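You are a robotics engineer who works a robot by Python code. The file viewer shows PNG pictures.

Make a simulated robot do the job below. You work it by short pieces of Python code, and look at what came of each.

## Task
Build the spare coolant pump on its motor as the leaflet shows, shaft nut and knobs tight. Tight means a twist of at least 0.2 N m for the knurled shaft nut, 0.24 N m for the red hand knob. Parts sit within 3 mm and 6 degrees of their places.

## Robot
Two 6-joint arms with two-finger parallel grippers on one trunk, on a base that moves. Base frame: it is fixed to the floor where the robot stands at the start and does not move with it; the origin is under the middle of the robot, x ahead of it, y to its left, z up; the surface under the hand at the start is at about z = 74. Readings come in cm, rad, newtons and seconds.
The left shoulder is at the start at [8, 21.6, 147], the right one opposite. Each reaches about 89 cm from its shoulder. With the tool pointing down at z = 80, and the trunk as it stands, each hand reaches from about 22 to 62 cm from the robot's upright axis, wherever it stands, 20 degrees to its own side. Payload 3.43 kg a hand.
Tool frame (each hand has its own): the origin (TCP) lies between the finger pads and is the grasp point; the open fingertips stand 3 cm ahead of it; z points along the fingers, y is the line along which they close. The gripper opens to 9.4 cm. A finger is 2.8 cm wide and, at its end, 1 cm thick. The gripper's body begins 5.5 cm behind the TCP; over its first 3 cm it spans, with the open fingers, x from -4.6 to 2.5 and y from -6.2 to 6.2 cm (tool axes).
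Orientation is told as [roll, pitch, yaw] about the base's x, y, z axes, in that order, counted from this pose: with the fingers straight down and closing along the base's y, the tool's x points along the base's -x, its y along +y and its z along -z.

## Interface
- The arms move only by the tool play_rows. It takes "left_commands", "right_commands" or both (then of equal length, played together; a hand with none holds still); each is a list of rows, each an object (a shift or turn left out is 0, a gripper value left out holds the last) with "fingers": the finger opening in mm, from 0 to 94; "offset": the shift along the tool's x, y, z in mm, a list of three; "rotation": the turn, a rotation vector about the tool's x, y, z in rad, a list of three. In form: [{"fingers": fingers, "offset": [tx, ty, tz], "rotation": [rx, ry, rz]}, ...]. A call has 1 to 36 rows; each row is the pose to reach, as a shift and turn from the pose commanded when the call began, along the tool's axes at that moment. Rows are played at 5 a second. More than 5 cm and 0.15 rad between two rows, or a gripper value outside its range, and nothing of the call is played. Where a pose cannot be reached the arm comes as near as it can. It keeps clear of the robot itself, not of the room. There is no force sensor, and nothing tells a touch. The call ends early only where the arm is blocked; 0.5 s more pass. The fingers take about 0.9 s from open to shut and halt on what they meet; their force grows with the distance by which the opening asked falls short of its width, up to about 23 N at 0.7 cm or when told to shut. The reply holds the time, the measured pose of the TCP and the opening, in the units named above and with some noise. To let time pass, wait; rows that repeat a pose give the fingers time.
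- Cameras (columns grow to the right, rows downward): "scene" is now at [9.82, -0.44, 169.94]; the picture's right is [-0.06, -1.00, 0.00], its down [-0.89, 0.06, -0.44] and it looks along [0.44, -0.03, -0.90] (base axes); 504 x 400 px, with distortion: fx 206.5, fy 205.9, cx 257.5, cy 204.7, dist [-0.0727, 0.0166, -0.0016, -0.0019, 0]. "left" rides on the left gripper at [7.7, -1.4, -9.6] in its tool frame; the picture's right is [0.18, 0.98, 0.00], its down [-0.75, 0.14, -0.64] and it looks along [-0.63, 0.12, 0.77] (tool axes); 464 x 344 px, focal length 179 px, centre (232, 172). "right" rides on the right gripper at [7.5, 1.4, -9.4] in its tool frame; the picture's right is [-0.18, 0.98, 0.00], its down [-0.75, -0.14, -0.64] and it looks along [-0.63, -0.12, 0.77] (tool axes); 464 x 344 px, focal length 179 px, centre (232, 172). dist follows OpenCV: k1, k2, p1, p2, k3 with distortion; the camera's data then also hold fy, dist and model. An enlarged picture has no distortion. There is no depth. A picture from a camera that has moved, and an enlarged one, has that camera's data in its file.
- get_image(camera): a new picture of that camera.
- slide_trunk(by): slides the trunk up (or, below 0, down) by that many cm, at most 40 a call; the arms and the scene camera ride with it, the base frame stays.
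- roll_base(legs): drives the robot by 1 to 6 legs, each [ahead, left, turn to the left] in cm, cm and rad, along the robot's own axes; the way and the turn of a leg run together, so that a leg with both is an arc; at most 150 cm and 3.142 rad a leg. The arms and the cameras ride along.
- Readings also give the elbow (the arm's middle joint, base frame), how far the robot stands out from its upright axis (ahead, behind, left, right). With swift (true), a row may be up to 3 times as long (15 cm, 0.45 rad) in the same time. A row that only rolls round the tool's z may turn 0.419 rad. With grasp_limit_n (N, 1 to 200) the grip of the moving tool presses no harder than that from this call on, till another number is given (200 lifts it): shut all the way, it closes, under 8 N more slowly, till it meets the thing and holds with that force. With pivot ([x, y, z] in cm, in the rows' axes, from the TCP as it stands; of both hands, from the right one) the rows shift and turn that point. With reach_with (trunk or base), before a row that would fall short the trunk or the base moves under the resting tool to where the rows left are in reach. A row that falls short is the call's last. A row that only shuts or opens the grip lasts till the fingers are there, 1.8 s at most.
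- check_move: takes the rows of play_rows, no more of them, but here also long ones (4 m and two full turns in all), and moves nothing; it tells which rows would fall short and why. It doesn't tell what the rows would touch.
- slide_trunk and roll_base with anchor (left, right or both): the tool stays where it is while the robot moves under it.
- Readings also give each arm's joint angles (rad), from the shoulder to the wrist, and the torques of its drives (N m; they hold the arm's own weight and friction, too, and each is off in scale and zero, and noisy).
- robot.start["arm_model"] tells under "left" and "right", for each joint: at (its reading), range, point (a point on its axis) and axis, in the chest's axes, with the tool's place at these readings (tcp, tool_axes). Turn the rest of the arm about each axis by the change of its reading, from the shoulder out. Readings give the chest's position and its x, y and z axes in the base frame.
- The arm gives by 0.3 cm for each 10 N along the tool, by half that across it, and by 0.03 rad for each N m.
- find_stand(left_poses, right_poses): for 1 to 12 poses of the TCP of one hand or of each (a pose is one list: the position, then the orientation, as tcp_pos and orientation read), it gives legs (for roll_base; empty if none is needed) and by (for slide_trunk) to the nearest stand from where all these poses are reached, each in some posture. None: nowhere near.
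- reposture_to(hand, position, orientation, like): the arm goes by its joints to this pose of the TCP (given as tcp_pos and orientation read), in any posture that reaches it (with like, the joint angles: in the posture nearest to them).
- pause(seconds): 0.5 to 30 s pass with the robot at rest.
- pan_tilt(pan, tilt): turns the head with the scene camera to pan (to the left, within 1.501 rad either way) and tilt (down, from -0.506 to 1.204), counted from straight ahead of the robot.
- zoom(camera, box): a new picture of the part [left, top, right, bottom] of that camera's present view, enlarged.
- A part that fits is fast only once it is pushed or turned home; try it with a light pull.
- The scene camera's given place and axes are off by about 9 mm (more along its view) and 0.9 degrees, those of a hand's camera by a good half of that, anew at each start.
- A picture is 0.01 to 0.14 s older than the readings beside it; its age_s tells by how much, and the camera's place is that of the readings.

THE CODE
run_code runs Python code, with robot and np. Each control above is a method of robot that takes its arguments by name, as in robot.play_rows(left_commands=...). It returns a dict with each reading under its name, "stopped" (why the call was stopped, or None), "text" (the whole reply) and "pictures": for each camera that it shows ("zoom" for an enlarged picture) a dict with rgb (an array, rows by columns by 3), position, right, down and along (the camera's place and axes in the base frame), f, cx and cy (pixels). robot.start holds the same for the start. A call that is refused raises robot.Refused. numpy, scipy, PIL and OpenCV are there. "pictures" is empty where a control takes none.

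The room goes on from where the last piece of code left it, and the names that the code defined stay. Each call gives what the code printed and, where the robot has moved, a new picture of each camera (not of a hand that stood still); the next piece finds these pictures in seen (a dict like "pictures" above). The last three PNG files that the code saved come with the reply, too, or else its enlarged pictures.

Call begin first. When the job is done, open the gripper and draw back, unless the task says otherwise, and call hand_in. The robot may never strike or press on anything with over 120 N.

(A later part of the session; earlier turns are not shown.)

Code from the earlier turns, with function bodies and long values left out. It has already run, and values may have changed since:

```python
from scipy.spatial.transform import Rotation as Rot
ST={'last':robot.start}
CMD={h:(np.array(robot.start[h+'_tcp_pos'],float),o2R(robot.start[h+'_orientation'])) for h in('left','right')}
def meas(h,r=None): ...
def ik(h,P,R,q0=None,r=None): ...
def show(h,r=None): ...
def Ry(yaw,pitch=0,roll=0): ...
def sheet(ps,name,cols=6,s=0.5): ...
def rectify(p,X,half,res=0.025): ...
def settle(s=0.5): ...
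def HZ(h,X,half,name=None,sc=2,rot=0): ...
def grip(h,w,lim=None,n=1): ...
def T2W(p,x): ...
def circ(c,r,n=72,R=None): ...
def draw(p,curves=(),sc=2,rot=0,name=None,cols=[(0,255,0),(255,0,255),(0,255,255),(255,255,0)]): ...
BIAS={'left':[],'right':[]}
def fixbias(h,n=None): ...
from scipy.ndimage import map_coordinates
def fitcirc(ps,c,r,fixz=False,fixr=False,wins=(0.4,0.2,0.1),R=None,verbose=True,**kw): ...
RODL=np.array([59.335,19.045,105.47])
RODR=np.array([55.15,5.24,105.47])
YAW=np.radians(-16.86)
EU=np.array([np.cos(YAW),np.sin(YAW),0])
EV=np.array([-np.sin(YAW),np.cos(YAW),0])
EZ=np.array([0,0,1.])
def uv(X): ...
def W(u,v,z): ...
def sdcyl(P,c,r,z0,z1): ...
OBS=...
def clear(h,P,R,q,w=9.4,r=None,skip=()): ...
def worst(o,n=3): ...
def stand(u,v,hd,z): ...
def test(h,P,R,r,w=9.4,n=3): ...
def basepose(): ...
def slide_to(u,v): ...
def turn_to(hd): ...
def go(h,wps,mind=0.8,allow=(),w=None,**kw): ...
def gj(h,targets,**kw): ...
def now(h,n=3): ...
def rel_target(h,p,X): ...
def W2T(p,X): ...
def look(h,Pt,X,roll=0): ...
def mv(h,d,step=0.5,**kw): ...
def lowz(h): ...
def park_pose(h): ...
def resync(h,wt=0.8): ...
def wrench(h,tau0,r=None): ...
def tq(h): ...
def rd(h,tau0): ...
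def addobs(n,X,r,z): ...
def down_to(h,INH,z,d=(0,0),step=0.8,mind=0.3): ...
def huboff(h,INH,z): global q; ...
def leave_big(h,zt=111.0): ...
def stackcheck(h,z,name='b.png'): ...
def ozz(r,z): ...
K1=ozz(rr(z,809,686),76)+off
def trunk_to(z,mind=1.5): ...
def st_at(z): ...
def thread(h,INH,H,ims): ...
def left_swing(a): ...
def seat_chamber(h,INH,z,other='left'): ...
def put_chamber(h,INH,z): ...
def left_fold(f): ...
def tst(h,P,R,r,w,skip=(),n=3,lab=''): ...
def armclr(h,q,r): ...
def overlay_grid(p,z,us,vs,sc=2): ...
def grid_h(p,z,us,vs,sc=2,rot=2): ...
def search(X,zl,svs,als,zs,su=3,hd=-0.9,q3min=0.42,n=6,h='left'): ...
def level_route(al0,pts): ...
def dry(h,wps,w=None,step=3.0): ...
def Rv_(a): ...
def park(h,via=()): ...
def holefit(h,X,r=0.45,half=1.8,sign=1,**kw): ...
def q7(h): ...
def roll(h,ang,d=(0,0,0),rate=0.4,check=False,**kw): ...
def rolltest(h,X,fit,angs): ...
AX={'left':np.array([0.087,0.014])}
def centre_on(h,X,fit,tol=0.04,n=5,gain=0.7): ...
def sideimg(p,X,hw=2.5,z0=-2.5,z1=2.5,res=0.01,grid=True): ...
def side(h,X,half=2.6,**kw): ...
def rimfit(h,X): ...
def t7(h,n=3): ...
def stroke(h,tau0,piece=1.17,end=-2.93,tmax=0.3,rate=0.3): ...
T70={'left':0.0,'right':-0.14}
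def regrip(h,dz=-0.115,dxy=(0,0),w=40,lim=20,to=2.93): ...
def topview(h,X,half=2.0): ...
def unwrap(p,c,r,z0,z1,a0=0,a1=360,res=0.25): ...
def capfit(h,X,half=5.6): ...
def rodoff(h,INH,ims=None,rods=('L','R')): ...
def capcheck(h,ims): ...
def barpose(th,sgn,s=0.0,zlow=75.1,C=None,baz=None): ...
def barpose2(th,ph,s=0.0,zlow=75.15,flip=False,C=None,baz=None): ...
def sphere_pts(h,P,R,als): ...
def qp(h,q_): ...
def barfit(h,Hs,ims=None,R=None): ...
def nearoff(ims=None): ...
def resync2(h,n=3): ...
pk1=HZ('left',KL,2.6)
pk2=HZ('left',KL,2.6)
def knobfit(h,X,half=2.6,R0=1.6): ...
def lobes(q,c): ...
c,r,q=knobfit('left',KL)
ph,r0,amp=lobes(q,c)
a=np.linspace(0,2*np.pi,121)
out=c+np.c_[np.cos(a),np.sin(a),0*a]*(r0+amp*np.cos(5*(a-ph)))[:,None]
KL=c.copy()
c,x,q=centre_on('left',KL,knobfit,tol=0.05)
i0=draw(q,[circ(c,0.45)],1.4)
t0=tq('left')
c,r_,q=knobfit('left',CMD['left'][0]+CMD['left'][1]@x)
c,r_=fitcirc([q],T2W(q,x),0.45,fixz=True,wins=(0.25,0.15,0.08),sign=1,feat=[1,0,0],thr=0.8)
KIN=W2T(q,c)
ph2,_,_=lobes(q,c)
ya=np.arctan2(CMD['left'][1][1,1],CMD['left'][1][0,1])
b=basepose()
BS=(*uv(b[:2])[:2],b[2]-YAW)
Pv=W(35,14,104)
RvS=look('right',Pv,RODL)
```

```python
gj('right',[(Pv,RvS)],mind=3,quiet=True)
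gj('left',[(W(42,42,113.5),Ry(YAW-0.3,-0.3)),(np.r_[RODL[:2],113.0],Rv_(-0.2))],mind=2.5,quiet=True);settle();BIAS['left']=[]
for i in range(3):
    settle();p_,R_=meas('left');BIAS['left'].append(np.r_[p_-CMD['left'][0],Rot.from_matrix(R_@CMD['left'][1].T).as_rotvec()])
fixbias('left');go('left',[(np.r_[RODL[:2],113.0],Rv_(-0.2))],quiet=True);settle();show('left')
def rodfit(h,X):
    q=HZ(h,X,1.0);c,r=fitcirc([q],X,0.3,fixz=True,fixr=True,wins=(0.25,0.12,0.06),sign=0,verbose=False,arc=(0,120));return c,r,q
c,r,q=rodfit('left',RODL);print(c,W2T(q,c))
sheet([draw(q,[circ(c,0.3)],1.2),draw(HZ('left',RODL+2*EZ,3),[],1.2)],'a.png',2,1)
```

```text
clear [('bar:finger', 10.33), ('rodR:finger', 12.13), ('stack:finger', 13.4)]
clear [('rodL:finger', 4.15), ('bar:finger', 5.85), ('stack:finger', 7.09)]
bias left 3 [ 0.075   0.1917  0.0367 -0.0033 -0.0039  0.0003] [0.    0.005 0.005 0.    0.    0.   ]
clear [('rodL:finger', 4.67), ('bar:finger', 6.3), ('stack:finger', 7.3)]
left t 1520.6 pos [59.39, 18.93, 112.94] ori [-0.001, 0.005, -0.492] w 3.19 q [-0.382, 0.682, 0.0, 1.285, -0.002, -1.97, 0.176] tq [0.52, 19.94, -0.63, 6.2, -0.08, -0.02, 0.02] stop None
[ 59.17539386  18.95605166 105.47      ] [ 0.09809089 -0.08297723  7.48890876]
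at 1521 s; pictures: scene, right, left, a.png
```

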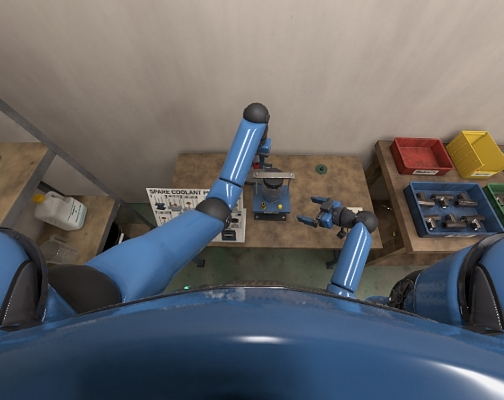

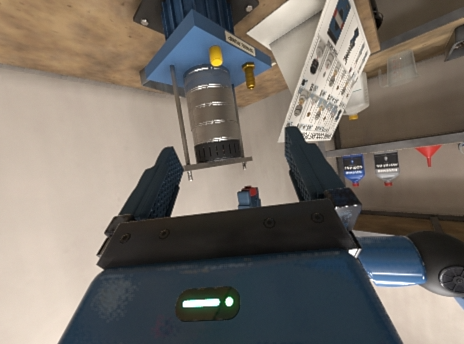

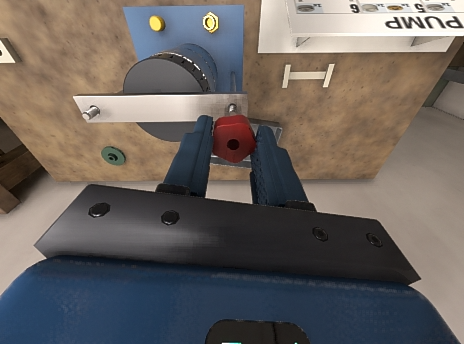

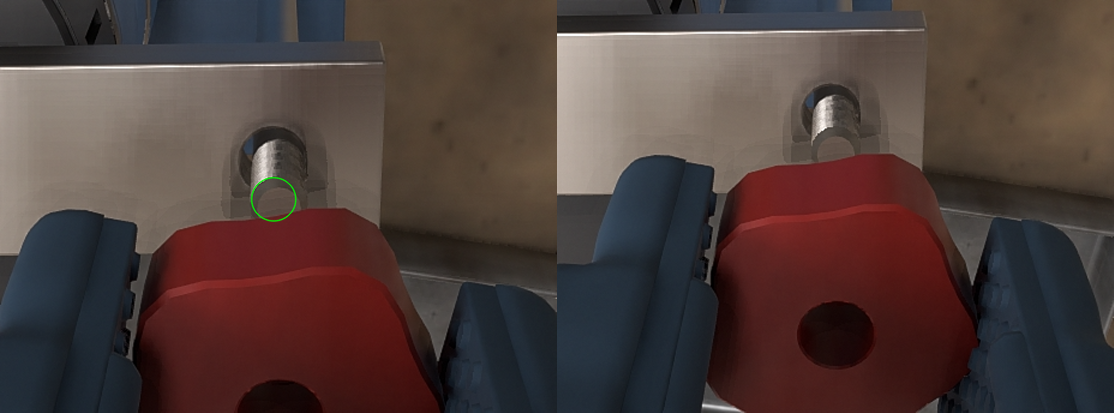

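```python
dxy=CMD['left'][1][:,:2]@np.array([0.0,-0.07])
roll('left',q7('left')-2.9)
go('left',[(CMD['left'][0]+[dxy[0],dxy[1],109.6-CMD['left'][0][2]],None)],step=0.7,mind=0.3,quiet=True);settle();show('left')
SKN=dict(half=2.0,hw=2.2,z0=-2.2,z1=2.4,res=0.009)
sheet([side('right',RODL,**SKN),draw(HZ('left',RODL+EZ,3.5),[],1.4)],'a.png',2,1)
```

```text
clear [('rodL:finger', 1.6), ('bar:finger', 2.9), ('stack:finger', 3.9)]
left t 1525.0 pos [59.33, 18.79, 109.54] ori [0.001, -0.008, 2.23] w 3.19 q [-0.386, 0.658, 0.0, 1.218, -0.002, -1.881, 2.902] tq [0.49, 20.29, -0.65, 6.16, -0.06, 0.09, 0.02] stop None
at 1525 s; pictures: scene, left, a.png
```

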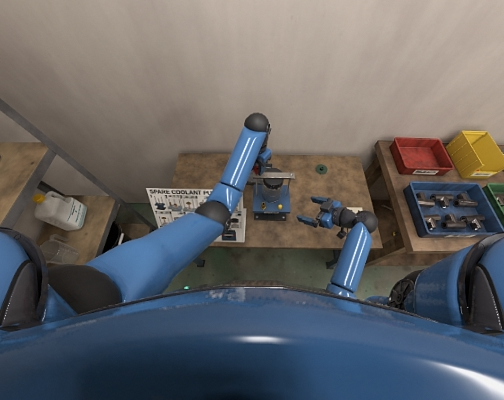

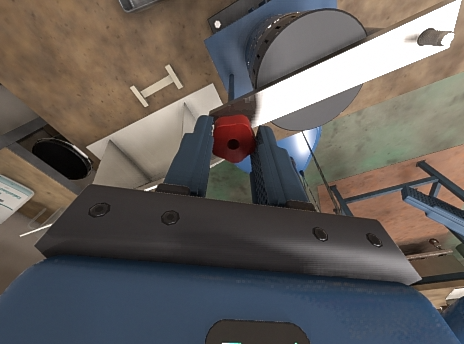

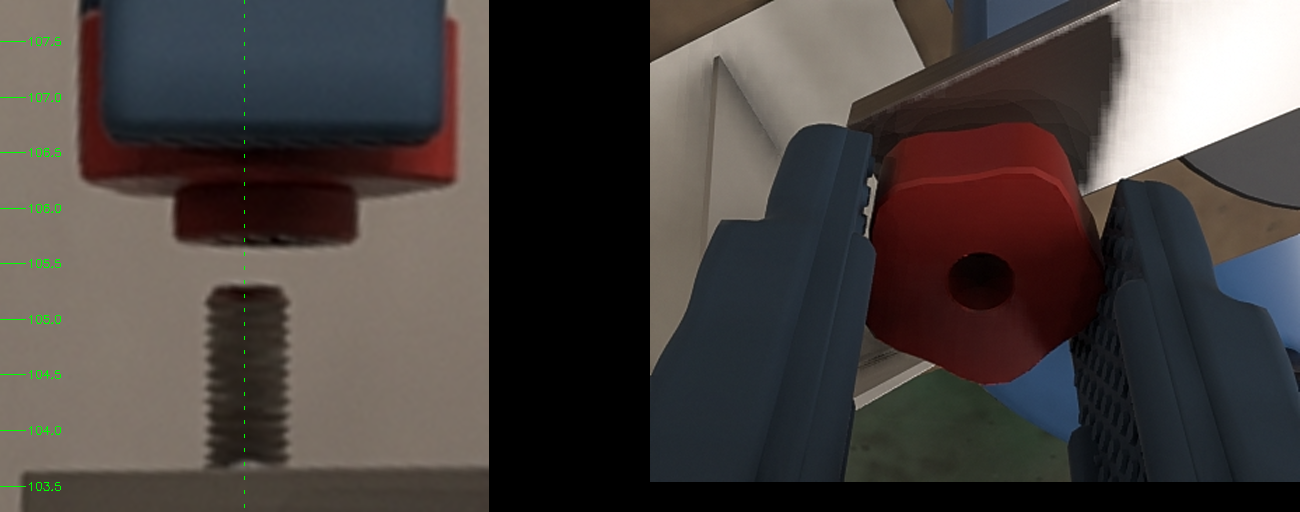

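```python
mv('left',[-0.08,0.11,-0.15],0.1);show('left');ims=[side('right',RODL,**SKN)]
tau0=tq('left')
for i in range(14):
    F=wrench('left',tau0)
    mv('left',[-0.015*F[0],-0.015*F[1],-0.16],0.08);rd('left',tau0)
    if wrench('left',tau0)[2]<-2.2: break
ims.append(side('right',RODL,**SKN));sheet(ims,'a.png',2,1)
```

```text
left t 1526.2 pos [59.22, 18.87, 109.51] ori [-0.001, -0.006, 2.23] w 3.19 q [-0.384, 0.653, 0.0, 1.223, -0.002, -1.883, 2.902] tq [0.52, 20.06, -0.68, 6.37, -0.08, 0.03, 0.0] stop None
cmd z 109.29 [59.12, 19.06, 109.3] [-0.1  0.1 -0.1]
cmd z 109.13 [59.29, 18.84, 109.19] [-0.1  0.1 -0.5]
cmd z 108.97 [59.22, 18.96, 109.05] [-1.3 -0.5 -2.8]
at 1530 s; pictures: scene, left, a.png
```

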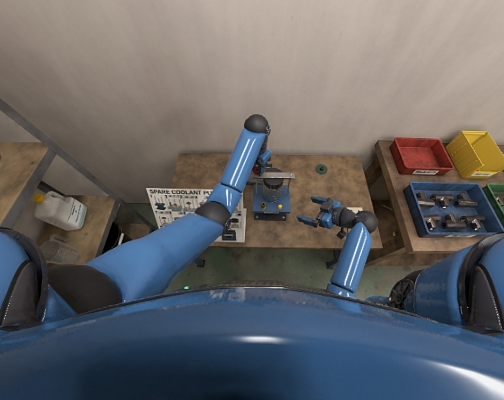

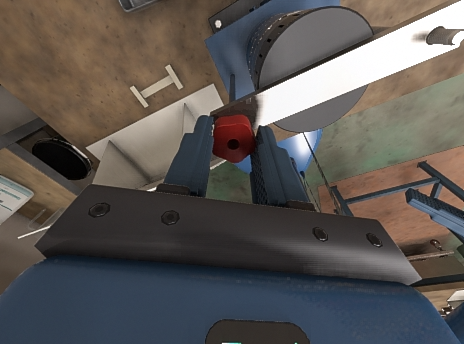

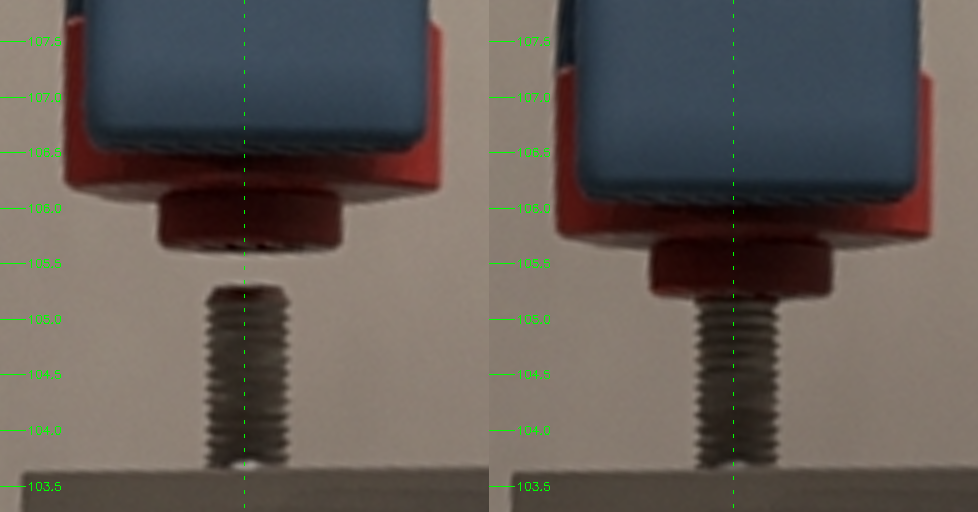

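```python
mv('left',[0.07,0.04,0.03],0.05);rd('left',tau0)
hits=0
for i in range(14):
    F=wrench('left',tau0)
    mv('left',[-0.025*F[0],-0.025*F[1],-0.13 if F[2]>-2 else 0.0],0.07);rd('left',tau0)
    hits=hits+1 if wrench('left',tau0)[2]<-2.2 else 0
    if hits>=2: break
ims=[side('right',RODL,**SKN)];sheet(ims,'a.png',2,1)
```

```text
cmd z 109.0 [59.32, 19.03, 108.99] [-0. -0. -0.]
cmd z 108.87 [59.38, 18.97, 108.92] [-0.1 -0.5 -0.8]
cmd z 108.74 [59.38, 19.03, 108.72] [ 0.3 -0.3 -0.5]
cmd z 108.61 [59.36, 19.0, 108.59] [-0.4 -0.1 -0.1]
cmd z 108.48 [59.33, 19.04, 108.5] [-0.2  0.  -0.4]
cmd z 108.35 [59.34, 18.99, 108.49] [-0.  -0.  -0.2]
cmd z 108.22 [59.34, 19.13, 108.21] [-0.1  0.1 -0.1]
cmd z 108.09 [59.32, 19.11, 108.1] [-0.2  0.  -0.4]
cmd z 107.96 [59.43, 19.16, 107.95] [-2.1  0.5  1.1]
cmd z 107.83 [59.43, 19.16, 107.95] [ 0.2 -0.4 -1.9]
cmd z 107.7 [59.43, 19.16, 107.95] [ 0.4 -0.9 -5.4]
cmd z 107.7 [59.43, 19.16, 107.95] [ 0.4 -0.7 -5.2]
at 1543 s; pictures: scene, left, a.png
```

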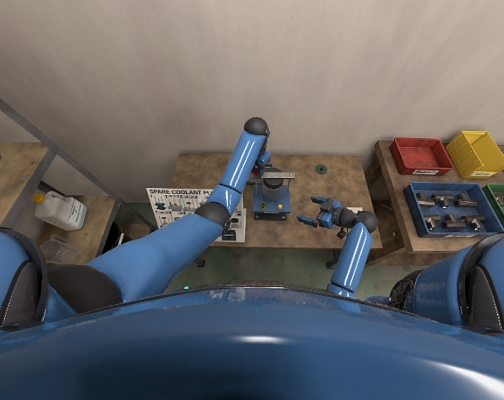

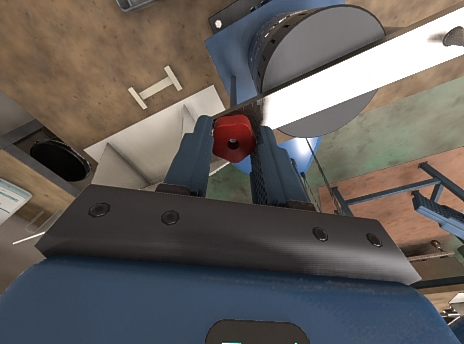

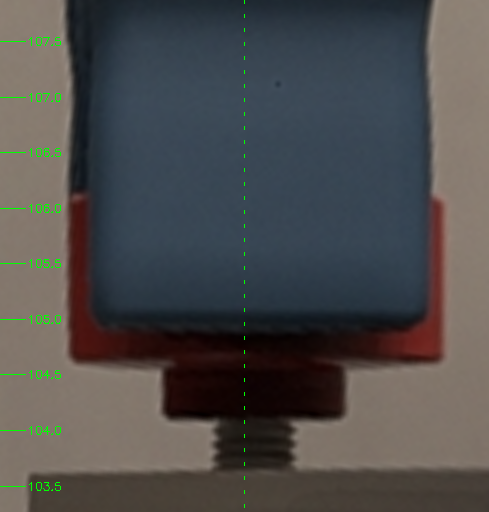

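```python
ims=[]
stroke('left',tau0,tmax=0.15);settle();ims.append(side('right',RODL,**SKN))
for k in range(2):
    tau0=regrip('left',dz=-0.06 if k==0 else -0.12,w=46,lim=15)
    hit=stroke('left',tau0,tmax=0.15)
    settle();ims.append(side('right',RODL,**SKN))
    if hit: break
sheet(ims,'a.png',3,1)
```

```text
q7 1.731 t7 -0.02 z 107.96 w 3.19 [-2.1 -0.5 -5. ]
   q7 0.56 t7 -0.05 z 107.88 w 3.19 [-4.4  1.5 -2.5]
   q7 -0.604 t7 -0.01 z 107.82 w 3.19 [-2.5  4.  -2.9]
   q7 -1.773 t7 -0.03 z 107.94 w 3.19 [ 0.1  4.1 -3.4]
   q7 -2.936 t7 -0.01 z 107.88 w 3.19 [ 0.7  2.4 -1.3]
left width 4.6 None
left width 3.46 None
  closed [ 1.2  2.1 -0.7] t7 0.04
   q7 1.759 t7 -0.03 z 107.63 w 3.46 [-2.3  0.8  0.6]
   q7 0.586 t7 -0.06 z 107.67 w 3.46 [-5.5  3.5  0.9]
   q7 -0.581 t7 -0.04 z 107.69 w 3.47 [-3.3  6.5  3.8]
   q7 -1.752 t7 -0.06 z 107.48 w 3.46 [-0.3  5.1  1.1]
   q7 -2.922 t7 0.06 z 107.5 w 3.46 [1.7 1.7 4.1]
left width 4.54 None
left width 3.31 None
  closed [-2.8  0.5 -0.7] t7 -0.03
   q7 1.765 t7 -0.08 z 107.45 w 3.31 [-4.4  0.6  0.9]
   q7 0.59 t7 -0.08 z 107.38 w 3.23 [-5.9  4.3  1.3]
   q7 -0.578 t7 -0.03 z 107.36 w 3.25 [-2.6  4.4  1.2]
   q7 -1.751 t7 -0.07 z 107.38 w 3.25 [-3.4  5.1  1.6]
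   q7 -2.918 t7 -0.07 z 107.4 w 3.25 [-2.1  2.9  3.1]
at 1580 s; pictures: scene, left, a.png
```

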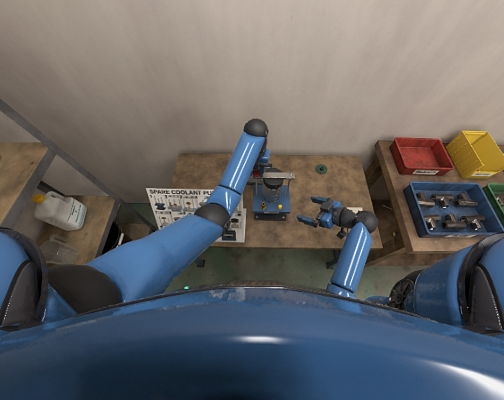

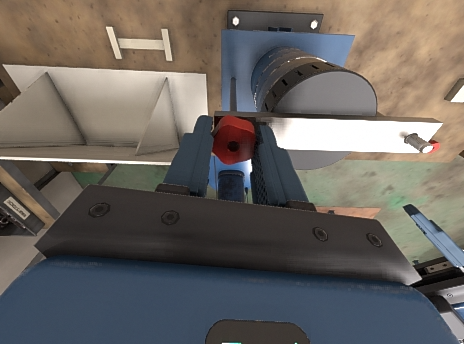

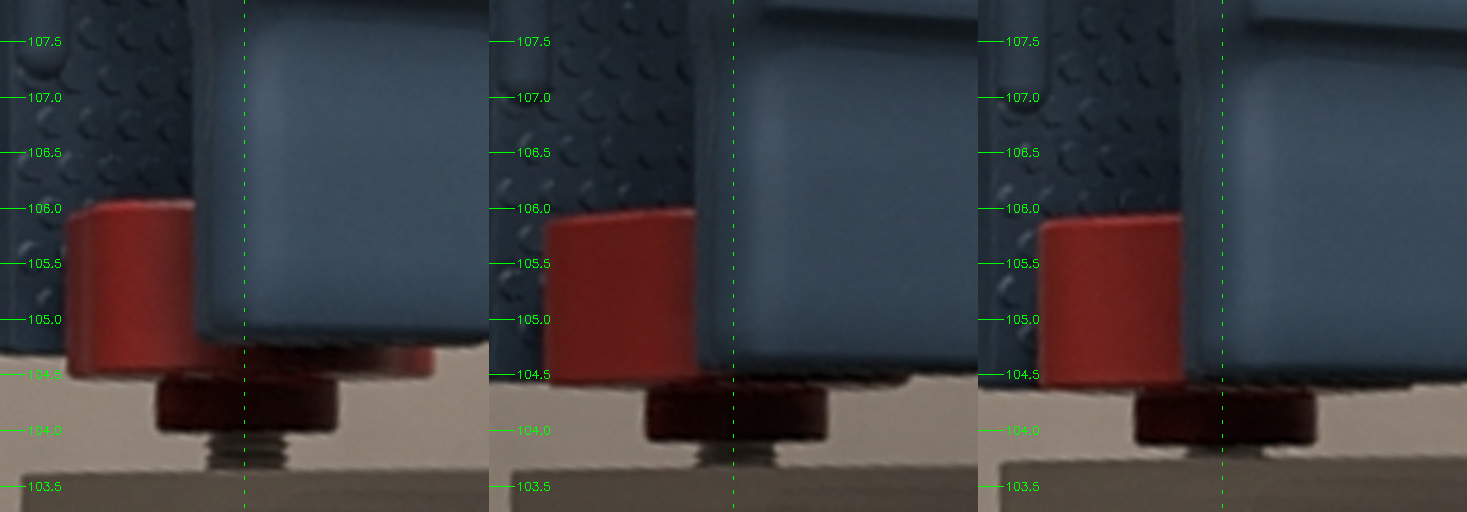

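```python
grip('left',48);roll('left',q7('left')-0.3,rate=0.4);PLK=(CMD['left'][0]+[0.04,-0.05,0],CMD['left'][1].copy())
go('left',[(CMD['left'][0]+[0,0,4.0],None)],step=1.0,mind=0.3,quiet=True)
OBS['knobL']=lambda P:sdcyl(P,uv(RODL),1.75,103.7,105.9)
park('left',[(W(42,42,113.5),Ry(YAW-0.3,-0.3))])
K1=W(34.5,-17.6,76.0) if not isinstance(globals().get('K1'),np.ndarray) else K1;print(uv(K1));K1[2]=76.0
RK=Rv_(-0.7)
for z in(147,146,145): test('right',[K1[0],K1[1],77.7],RK,stand(*BS,z),4.8,4)
grip('right',55)
gj('right',[(W(30,0,106),Ry(YAW-0.2,-0.35)),(np.array([K1[0],K1[1],88.0]),RK)],mind=3);settle();fixbias('right',1)
pk1=HZ('right',K1,2.6,'a.png',1.5)
```

```text
left width 4.84 None
clear [('rodL:finger', 2.15), ('bar:finger', 2.82), ('stack:finger', 3.82)]
clear [('knobL:finger', 2.55), ('rodL:finger', 3.2), ('bar:finger', 4.73)]
[ 34.49 -17.6   75.98]
   [ 34.49 -17.6   77.7 ] [ 0.718  0.496  0.     0.566 -0.    -1.062 -0.014] 0.0 [('K1:finger', 0.41), ('table:finger', 0.7), ('K1:hand', 7.25), ('holder:finger', 8.07)]
   [ 34.49 -17.6   77.7 ] [ 0.718  0.456  0.     0.672 -0.    -1.129 -0.014] 0.0 [('K1:finger', 0.41), ('table:finger', 0.7), ('K1:hand', 7.25), ('holder:finger', 8.07)]
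   [ 34.49 -17.6   77.7 ] [ 0.718  0.427  0.     0.758 -0.    -1.185 -0.014] 0.0 [('K1:finger', 0.41), ('table:finger', 0.7), ('K1:hand', 7.25), ('holder:finger', 8.07)]
right width 5.49 None
clear [('rbench:hand', 8.99), ('K1:finger', 9.03), ('rbench:finger', 10.52)]
right t 1594.3 pos [28.01, -26.72, 87.98] ori [0.003, -0.001, -0.994] w 5.49 q [0.717, 0.351, 0.0, 1.047, 0.003, -1.398, -0.01] tq [-0.64, 14.71, -0.79, 6.5, -0.12, 0.07, -0.09] stop None
bias right 1 [ 0.1063  0.1268 -0.02    0.0008 -0.0031  0.0003] [0. 0. 0. 0. 0. 0.]
at 1595 s; pictures: scene, right, left, a.png
```

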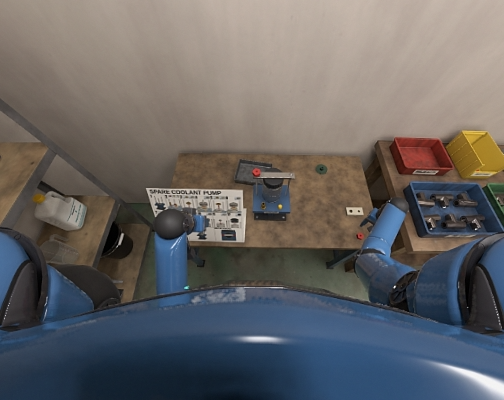

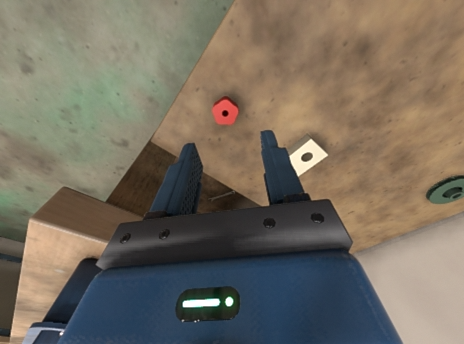

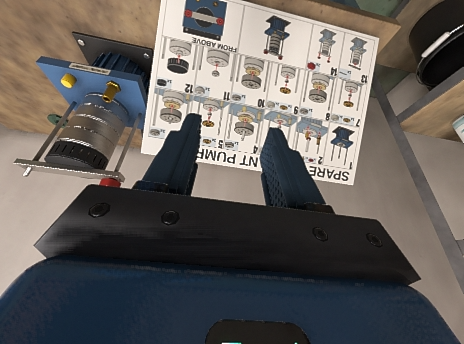

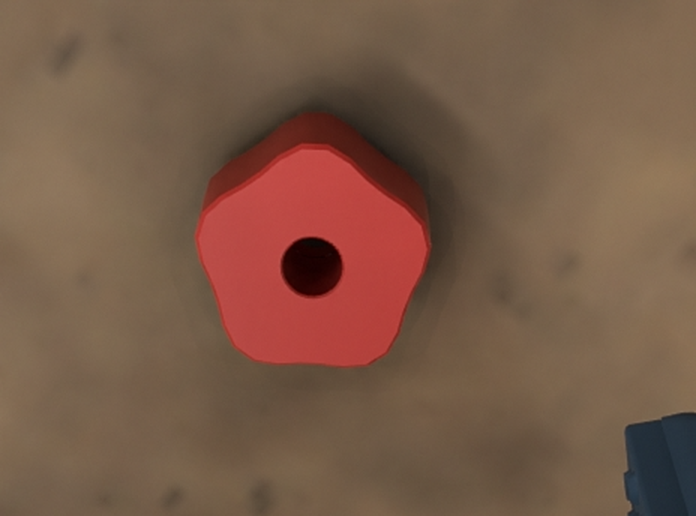

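```python
trunk_to(145.5);settle()
c,r,q=knobfit('right',K1);c,r,q=knobfit('right',c);print(uv(c),r);K1=c.copy();OBS.pop('K1');addobs('K1',K1,1.8,76.0)
go('right',[(np.r_[rel_target('right',q,c)[:2],79.7],None)],step=1.2,mind=0.5);settle()
c,r,q=knobfit('right',K1);ph,r0,amp=lobes(q,c);print(np.degrees(ph),r0,amp)
for a in(1.57,-1.57): print(a,worst(clear('right',CMD['right'][0],CMD['right'][1]@Rot.from_rotvec([0,0,a]).as_matrix(),np.array(ST['last']['right_joint angles']),5.5),3))
ax,dw,ps=rolltest('right',K1,knobfit,[-1.57,1.57,0.0]);AX['right']=ax
ya=np.arctan2(CMD['right'][1][1,1],CMD['right'][1][0,1]);dl=(np.degrees(ph-ya)+18)%36-18;print('lobe - y',dl)
sheet([draw(p,[circ(K1,0.45)],1) for p in ps],'a.png',3,1)
```

```text
chest [1.19, 35.45, 145.78] [-78.7, 5.3] None
[ 34.13 -17.98  76.  ] 0.4373842308047246
clear [('K1:finger', 1.14), ('table:finger', 2.69), ('holder:finger', 8.39)]
right t 1597.4 pos [27.36, -26.85, 79.8] ori [0.002, 0.0, -0.996] w 5.49 q [0.73, 0.396, 0.0, 0.859, 0.003, -1.255, -0.023] tq [-0.37, 15.2, -0.83, 6.23, -0.07, 0.12, -0.16] stop None
-34.508046606062436 1.5979494904724045 0.11610658492412923
1.57 [('K1:finger', 1.17), ('table:finger', 2.69), ('holder:finger', 8.11)]
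-1.57 [('K1:finger', 1.17), ('table:finger', 2.69), ('rbench:hand', 6.53)]
   q7 1.525 [-0.034  0.073  3.64 ]
   q7 1.484 [-0.103  0.082  3.799]
   q7 2.964 [0.106 0.14  3.681]
apparent axis (tool) [0.052 0.011] offset (world) [-0.059 -0.126] res [-0.033  0.008  0.033 -0.007  0.001 -0.001]
lobe - y -4.471046990535015
at 1602 s; pictures: scene, right, left, a.png
```

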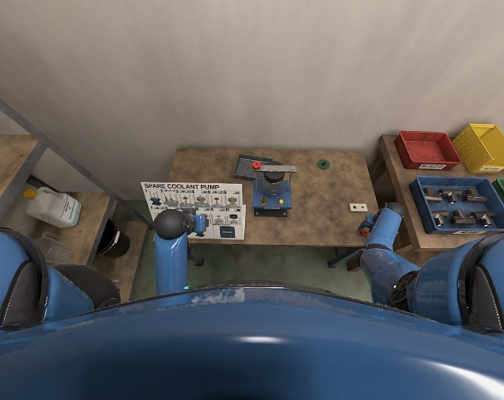

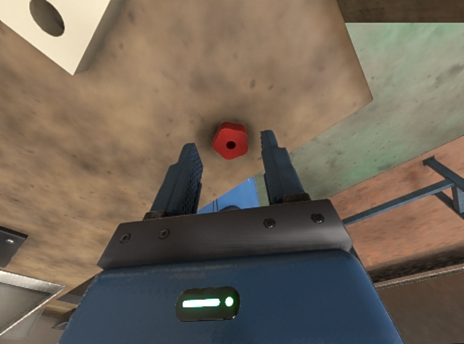

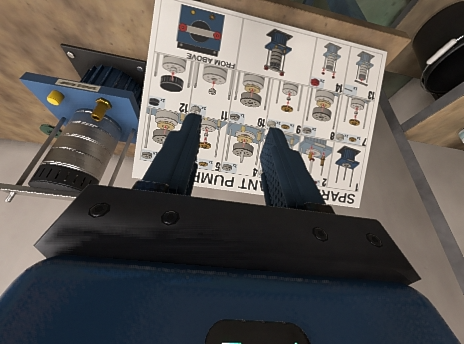

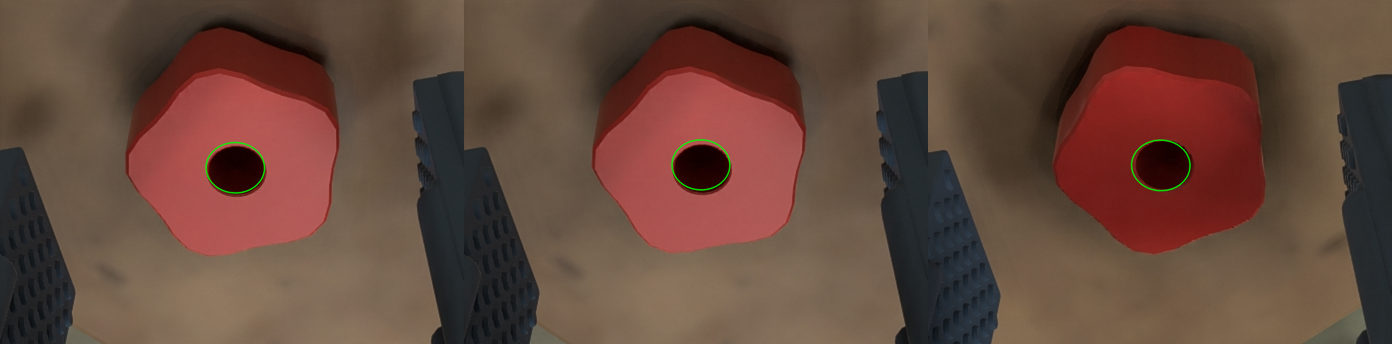

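```python
SG={'left':1,'right':-1}
def q7(h): return SG[h]*ST['last'][h+'_joint angles'][6]
def tw(h): return round(-SG[h]*(tq(h)[6]-T70[h]),3)    # clockwise twist exerted by the hand
def stroke(h,tau0,piece=1.17,end=-2.93,tmax=0.3,rate=0.3):
    while q7(h)-end>0.05:
        a=min(piece,q7(h)-end);roll(h,a,rate=rate)
        print('   q7',q7(h),'twist',tw(h),'z',ST['last'][h+'_tcp_pos'][2],'w',ST['last'][h+'_gripper_width'],wrench(h,tau0))
        if tw(h)>tmax: return True
    return False
ax,dw,ps=rolltest('right',K1,knobfit,[-1.57,1.57,0.0]);AX['right']=ax
T70['right']=t7('right',5);print(T70)
c,r,q=knobfit('right',K1);ph,r0,amp=lobes(q,c)
ya=np.arctan2(CMD['right'][1][1,1],CMD['right'][1][0,1]);dl=(np.degrees(ph-ya)+18)%36-18;print('lobe - y',dl)
sheet([draw(p,[circ(K1,0.45)],1) for p in ps],'a.png',3,1)
```

```text
q7 -1.569 [0.019 0.084 3.665]
   q7 1.571 [ 0.066 -0.049  3.733]
   q7 -0.0 [-0.02  -0.042  3.709]
apparent axis (tool) [0.044 0.009] offset (world) [ 0.007 -0.073] res [-0.008 -0.01   0.01  -0.008 -0.002  0.018]
{'left': 0.0, 'right': -0.15}
lobe - y 6.0128880074373825
at 1611 s; pictures: scene, right, a.png
```

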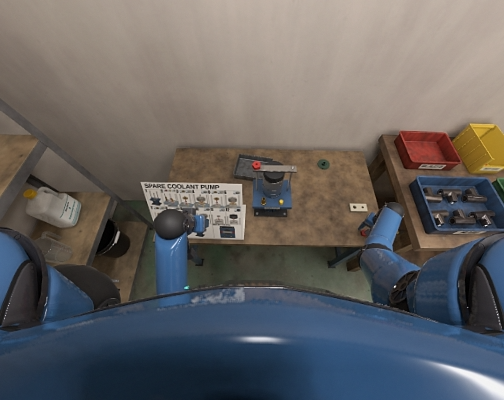

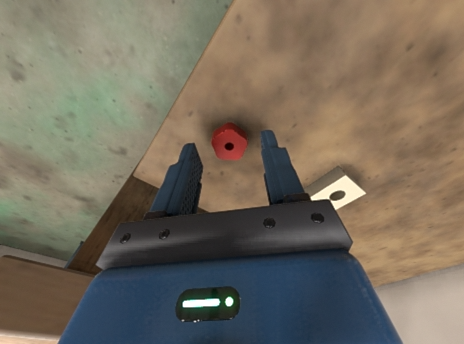

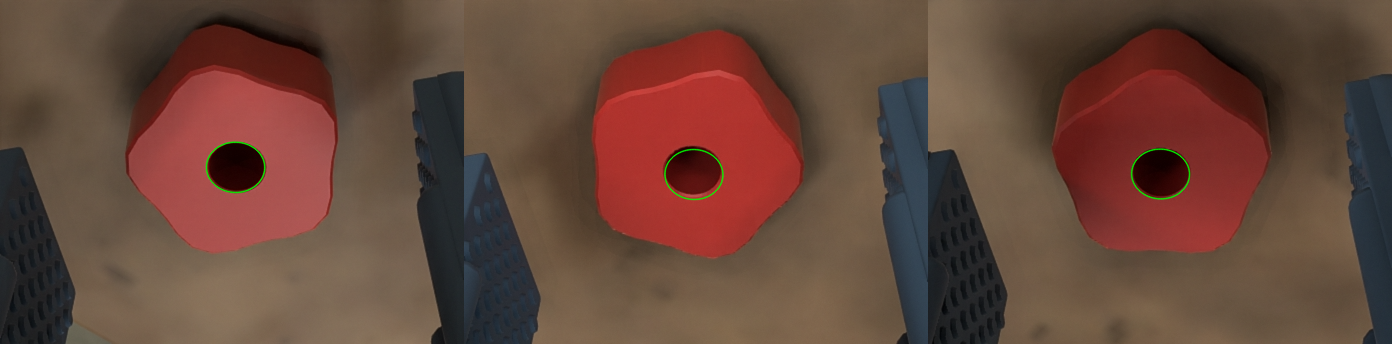

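```python
roll('right',-np.radians(dl),rate=0.13);grip('right',48)
go('right',[(CMD['right'][0]+[dw[0],dw[1],74.66-lowz('right')],None)],step=0.5,mind=0.3,allow=('K1:finger',));settle()
c,x,q=centre_on('right',K1,knobfit,tol=0.05);i0=draw(q,[circ(c,0.45)],1.4);print('low',lowz('right'))
t0=tq('right');w=grip('right',0,lim=15);settle();print(wrench('right',t0));w=grip('right',0,lim=200);settle()
mv('right',[0,0,3.0],0.6)
c,r_,q=knobfit('right',CMD['right'][0]+CMD['right'][1]@x)
c,r_=fitcirc([q],T2W(q,x),0.45,fixz=True,wins=(0.25,0.15,0.08),sign=1,feat=[1,0,0],thr=0.8);KIN=W2T(q,c);print(x.round(3),KIN.round(3))
sheet([i0,draw(q,[circ(c,r_)],1.4)],'a.png',2,1)
```

```text
right width 4.8 None
clear [('K1:finger', 0.58), ('table:finger', 0.63), ('K1:hand', 7.19)]
right t 1613.6 pos [27.24, -27.15, 77.66] ori [-0.005, -0.001, -0.909] w 4.8 q [0.728, 0.456, 0.0, 0.686, -0.005, -1.141, -0.105] tq [-0.22, 16.58, -0.87, 5.34, -0.05, 0.16, -0.14] stop None
   off [-0.05   0.032] depth 1.63
   off [-0.056  0.028] depth 1.63
   off [ 0.036 -0.029] depth 1.7
low 74.7018226108271
right width 3.22 None
[-0.   0.   0.4]
right width 3.23 None
c [ 27.545 -27.171  79.002] r 0.44 n 60 mad 0.005 inl 0.98
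[ 0.08  -0.02   1.703] [0.053 0.012 1.703]
at 1621 s; pictures: scene, right, a.png
```

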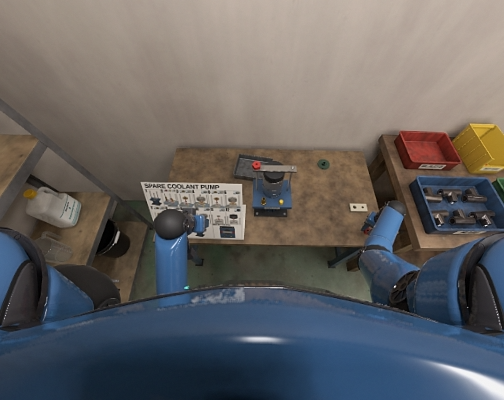

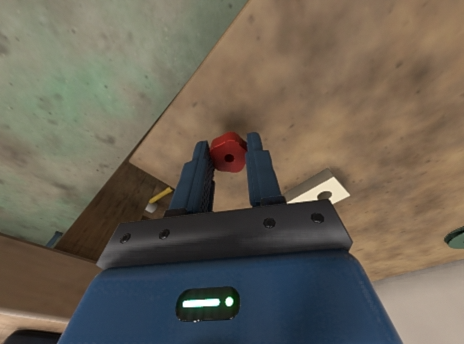

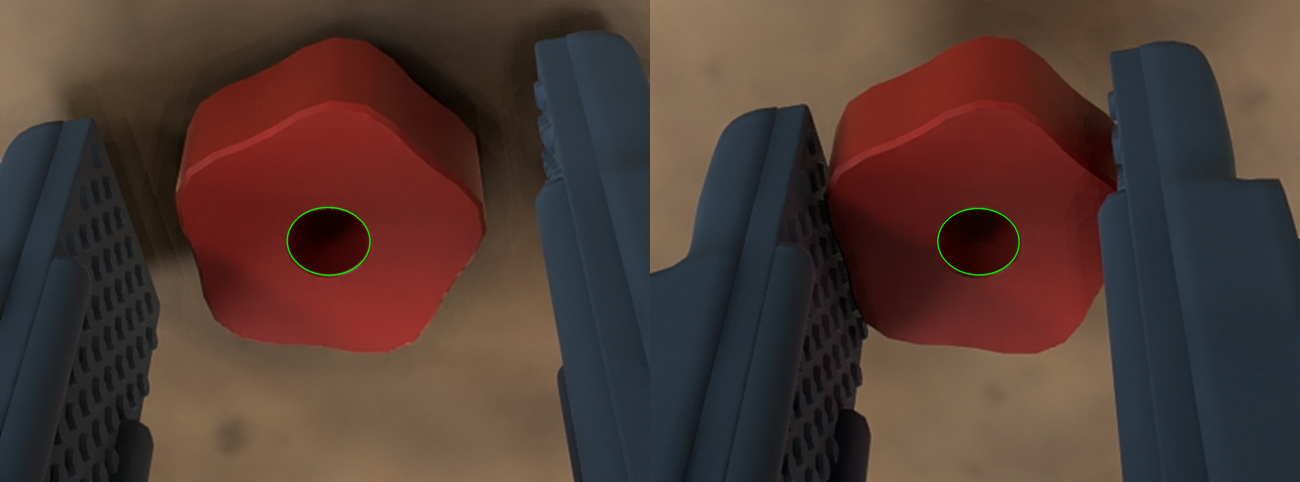

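```python
OBS.pop('K1');mv('right',[0,0,4],2);trunk_to(150.37)
park('right',[(W(30,0,106),Ry(YAW-0.2,-0.35))]);fixbias('right',1)
slide_to(-12,34.3)
for h in CMD: resync(h,0.9)
PvL=W(33,36,105);RvL2=look('left',PvL,RODR);test('left',PvL,RvL2,ST['last']);grip('left',94)
gj('left',[(PvL,RvL2)],mind=3,quiet=True)
def truepose(h,n=3):
    BIAS[h]=[]
    for i in range(n):
        settle();p_,R_=meas(h);BIAS[h].append(np.r_[p_-CMD[h][0],Rot.from_matrix(R_@CMD[h][1].T).as_rotvec()])
    fixbias(h)
gj('right',[(W(42,17,113.5),Ry(YAW+0.1,-0.3)),(np.r_[RODR[:2],112.8],Rv_(0.1))],mind=2.5,quiet=True);truepose('right')
go('right',[(np.r_[RODR[:2],112.8],Rv_(0.1))],quiet=True);settle();show('right')
c,r,q=rodfit('right',RODR);print(c,W2T(q,c))
sheet([draw(q,[circ(c,0.3)],1.2),side('left',RODR+EZ,half=3,hw=3,z0=-3,z1=3.5,res=0.015)],'a.png',2,1)
```

```text
chest [1.43, 35.49, 150.48] [-83.6, 0.4] None
clear [('rbench:hand', 10.55), ('rbench:finger', 12.49), ('table:finger', 13.41)]
bias right 1 [-0.0132  0.0765  0.06    0.0038  0.003   0.0042] [0. 0. 0. 0. 0. 0.]
left meas-cmd [ 0.58 -0.53  0.09] [ 0.0032  0.0011 -0.0038]
right meas-cmd [ 0.62 -0.26 -0.01] [-0.0003  0.0022 -0.0064]
base [-2.04  36.39  -0.286] [-12.51  34.23   0.  ] 0.008 None
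   [ 33.  36. 105.] [-0.379 -0.241  0.     2.037  0.306 -0.939 -0.384] 0.0 [('leaflet:finger', 7.74), ('knobL:finger', 10.75), ('bar:finger', 10.78)]
left width 9.39 None
clear [('leaflet:finger', 7.74), ('knobL:finger', 10.75), ('bar:finger', 10.78)]
clear [('rodR:finger', 4.07), ('bar:finger', 5.75), ('stack:finger', 6.91)]
bias right 3 [-2.900e-01 -2.833e-01  1.330e-02 -1.000e-04  3.100e-03 -5.700e-03] [0.008 0.009 0.009 0.001 0.    0.   ]
clear [('rodR:finger', 4.47), ('bar:finger', 6.1), ('stack:finger', 7.1)]
right t 1638.4 pos [55.11, 5.34, 112.78] ori [0.0, -0.007, -0.194] w 3.23 q [-0.141, 0.663, 0.0, 1.316, -0.002, -1.976, 0.047] tq [-0.29, 20.47, -0.86, 6.47, 0.0, 0.12, -0.13] stop None
[ 55.1564801    5.22878645 105.47      ] [-0.01212094 -0.08409326  7.3516716 ]
at 1638 s; pictures: scene, right, left, a.png
```

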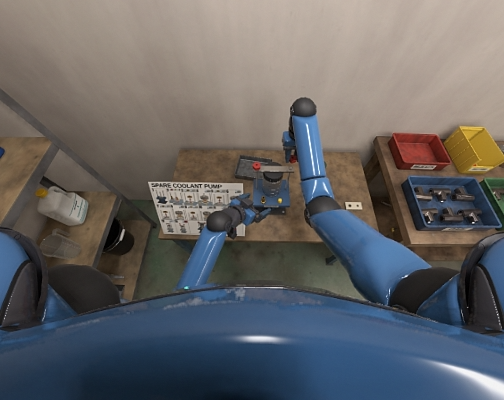

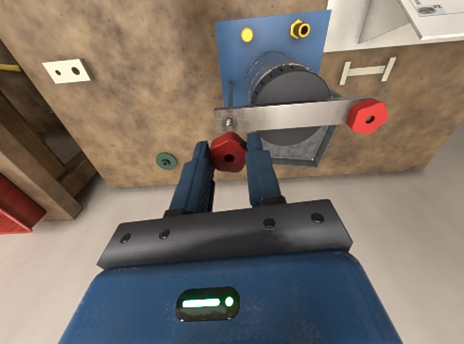

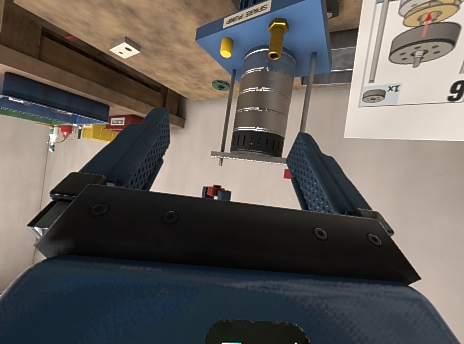

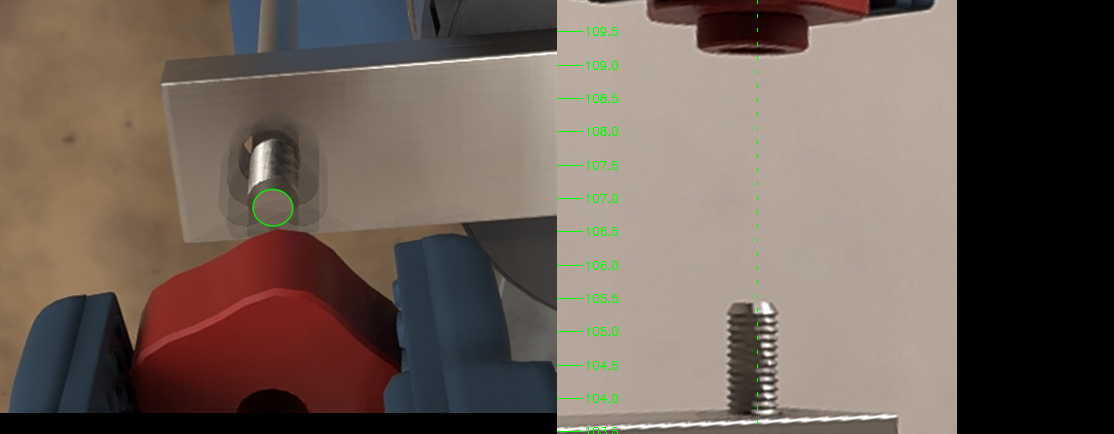

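```python
x=W2T(q,c);dxy=0.6*(CMD['right'][1][:,:2]@(x[:2]-AX['right']))
roll('right',q7('right')-2.9)
go('right',[(CMD['right'][0]+[dxy[0],dxy[1],109.5-CMD['right'][0][2]],None)],step=0.7,mind=0.3,quiet=True);settle();show('right')
im,e_=sideimg(HZ('left',RODR,2.0),RODR,hw=2.2,z0=-2.2,z1=2.4,res=0.009);print(e_);sheet([im],'a.png',2,1)
```

```text
clear [('rodR:finger', 1.54), ('bar:finger', 2.8), ('stack:finger', 3.8)]
right t 1642.7 pos [55.19, 5.29, 109.49] ori [0.0, 0.006, 2.757] w 3.23 q [-0.143, 0.639, 0.0, 1.257, 0.0, -1.887, -2.901] tq [-0.19, 20.25, -0.78, 6.7, -0.05, 0.14, -0.13] stop None
[-0.80766851 -0.58963682  0.        ]
at 1643 s; pictures: scene, right, a.png
```

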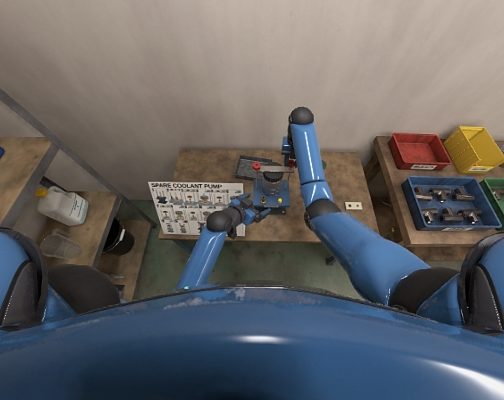

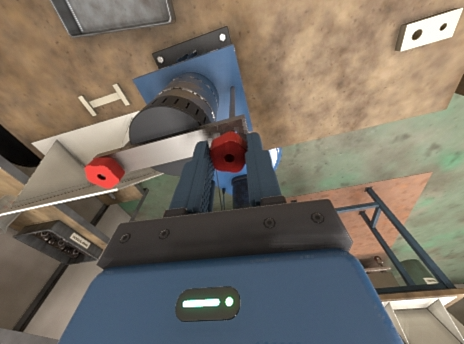

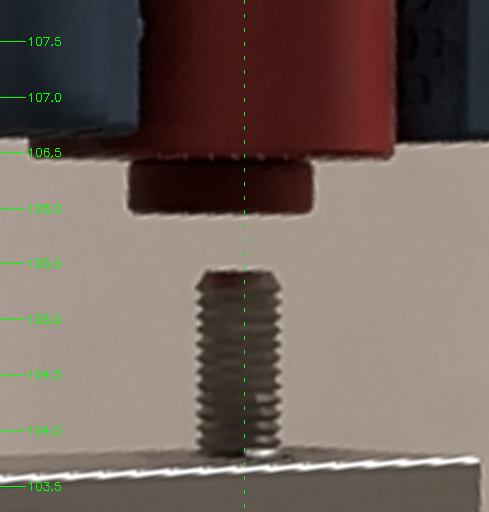

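```python
mv('right',0.13*e_+[0,0,-0.25],0.1);ims=[side('left',RODR,**SKN)]
tau0=tq('right');hits=0
for i in range(18):
    F=wrench('right',tau0)
    mv('right',[-0.025*F[0],-0.025*F[1],-0.14 if F[2]>-2 else 0.0],0.07);rd('right',tau0)
    hits=hits+1 if wrench('right',tau0)[2]<-2.2 else 0
    if hits>=2: break
ims.append(side('left',RODR,**SKN));sheet(ims,'a.png',2,1)
```

```text
cmd z 109.11 [54.99, 5.13, 109.1] [ 0.1 -0.1  0.3]
cmd z 108.97 [55.09, 5.2, 109.06] [ 0.2 -0.  -0.1]
cmd z 108.83 [55.08, 5.19, 108.9] [-1.2  0.1 -1.2]
cmd z 108.69 [55.01, 5.29, 108.73] [-0.5 -0.1  0.4]
cmd z 108.55 [55.1, 5.19, 108.57] [ 0.2 -0.1  0.3]
cmd z 108.41 [54.96, 5.29, 108.3] [-1.   0.4 -0.2]
cmd z 108.27 [55.07, 5.17, 108.34] [ 0.  -0.   0.1]
cmd z 108.13 [55.06, 5.18, 108.07] [0.  0.  0.4]
cmd z 107.99 [55.11, 5.12, 107.99] [-0.7 -0.   0.1]
cmd z 107.85 [55.07, 5.19, 107.94] [-0.6 -2.9  0.1]
cmd z 107.71 [55.08, 5.19, 107.94] [ 0.9 -0.5 -3. ]
cmd z 107.71 [55.08, 5.19, 107.94] [ 0.9 -0.2 -2.8]
at 1659 s; pictures: scene, right, a.png
```

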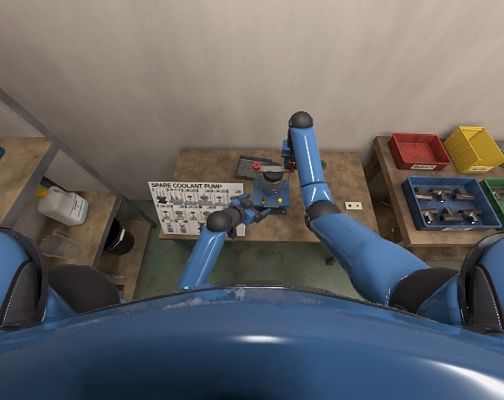

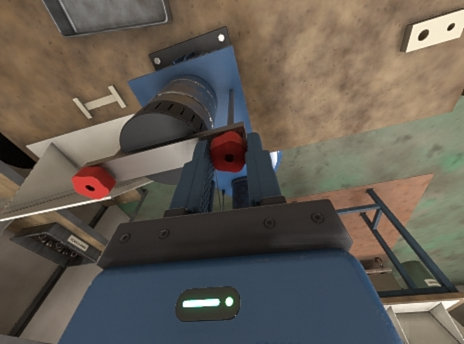

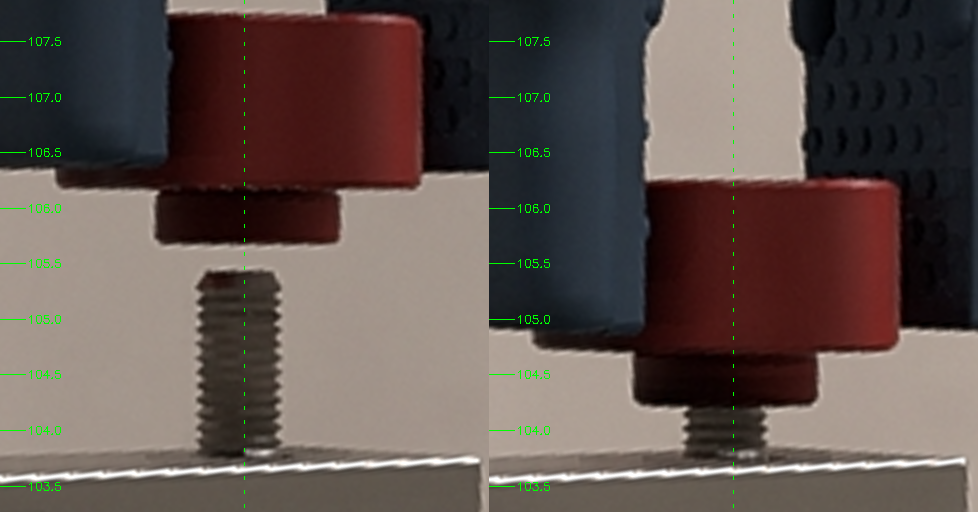

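```python
ims=[]
stroke('right',tau0,tmax=0.15);settle();ims.append(side('left',RODR,**SKN))
for k in range(2):
    tau0=regrip('right',dz=-0.08 if k==0 else -0.12,w=46,lim=15)
    hit=stroke('right',tau0,tmax=0.15)
    settle();ims.append(side('left',RODR,**SKN))
    if hit: break
sheet(ims,'a.png',3,1)
```

```text
q7 1.731 twist 0.03 z 107.91 w 3.21 [-0.7  0.5 -3.6]
   q7 0.557 twist 0.08 z 107.79 w 3.21 [-2.4  0.2 -1.6]
   q7 -0.611 twist 0.08 z 107.76 w 3.21 [-1.7  2.7 -1.7]
   q7 -1.78 twist 0.09 z 107.87 w 3.21 [-1.2  2.8 -3.3]
   q7 -2.93 twist 0.05 z 107.85 w 3.21 [ 0.   2.3 -2.1]
right width 4.62 None
right width 3.47 None
  closed [-1.9  1.1 -1.4] t7 -0.13
   q7 1.758 twist -0.02 z 107.79 w 3.47 [-0.3 -0.6 -1.2]
   q7 0.586 twist 0.09 z 107.63 w 3.47 [-2.6  0.6  0.7]
   q7 -0.583 twist 0.05 z 107.53 w 3.47 [-3.3  3.   0.5]
   q7 -1.752 twist 0.08 z 107.62 w 3.47 [-1.4  2.9  0.8]
   q7 -2.922 twist 0.04 z 107.6 w 3.47 [-1.9  2.9  3.7]
right width 4.56 None
right width 3.27 None
  closed [0.9 0.3 1.8] t7 -0.13
   q7 1.766 twist 0.04 z 107.53 w 3.27 [ 0.1 -2.8  2.1]
   q7 0.593 twist 0.05 z 107.5 w 3.26 [-3.1 -0.5  1.7]
   q7 -0.578 twist 0.08 z 107.44 w 3.25 [-4.1  3.2  1.8]
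   q7 -1.747 twist 0.03 z 107.51 w 3.23 [-1.1  3.2  1.8]
   q7 -2.916 twist 0.02 z 107.44 w 3.23 [1.8 2.  1.5]
at 1694 s; pictures: scene, right, a.png
```

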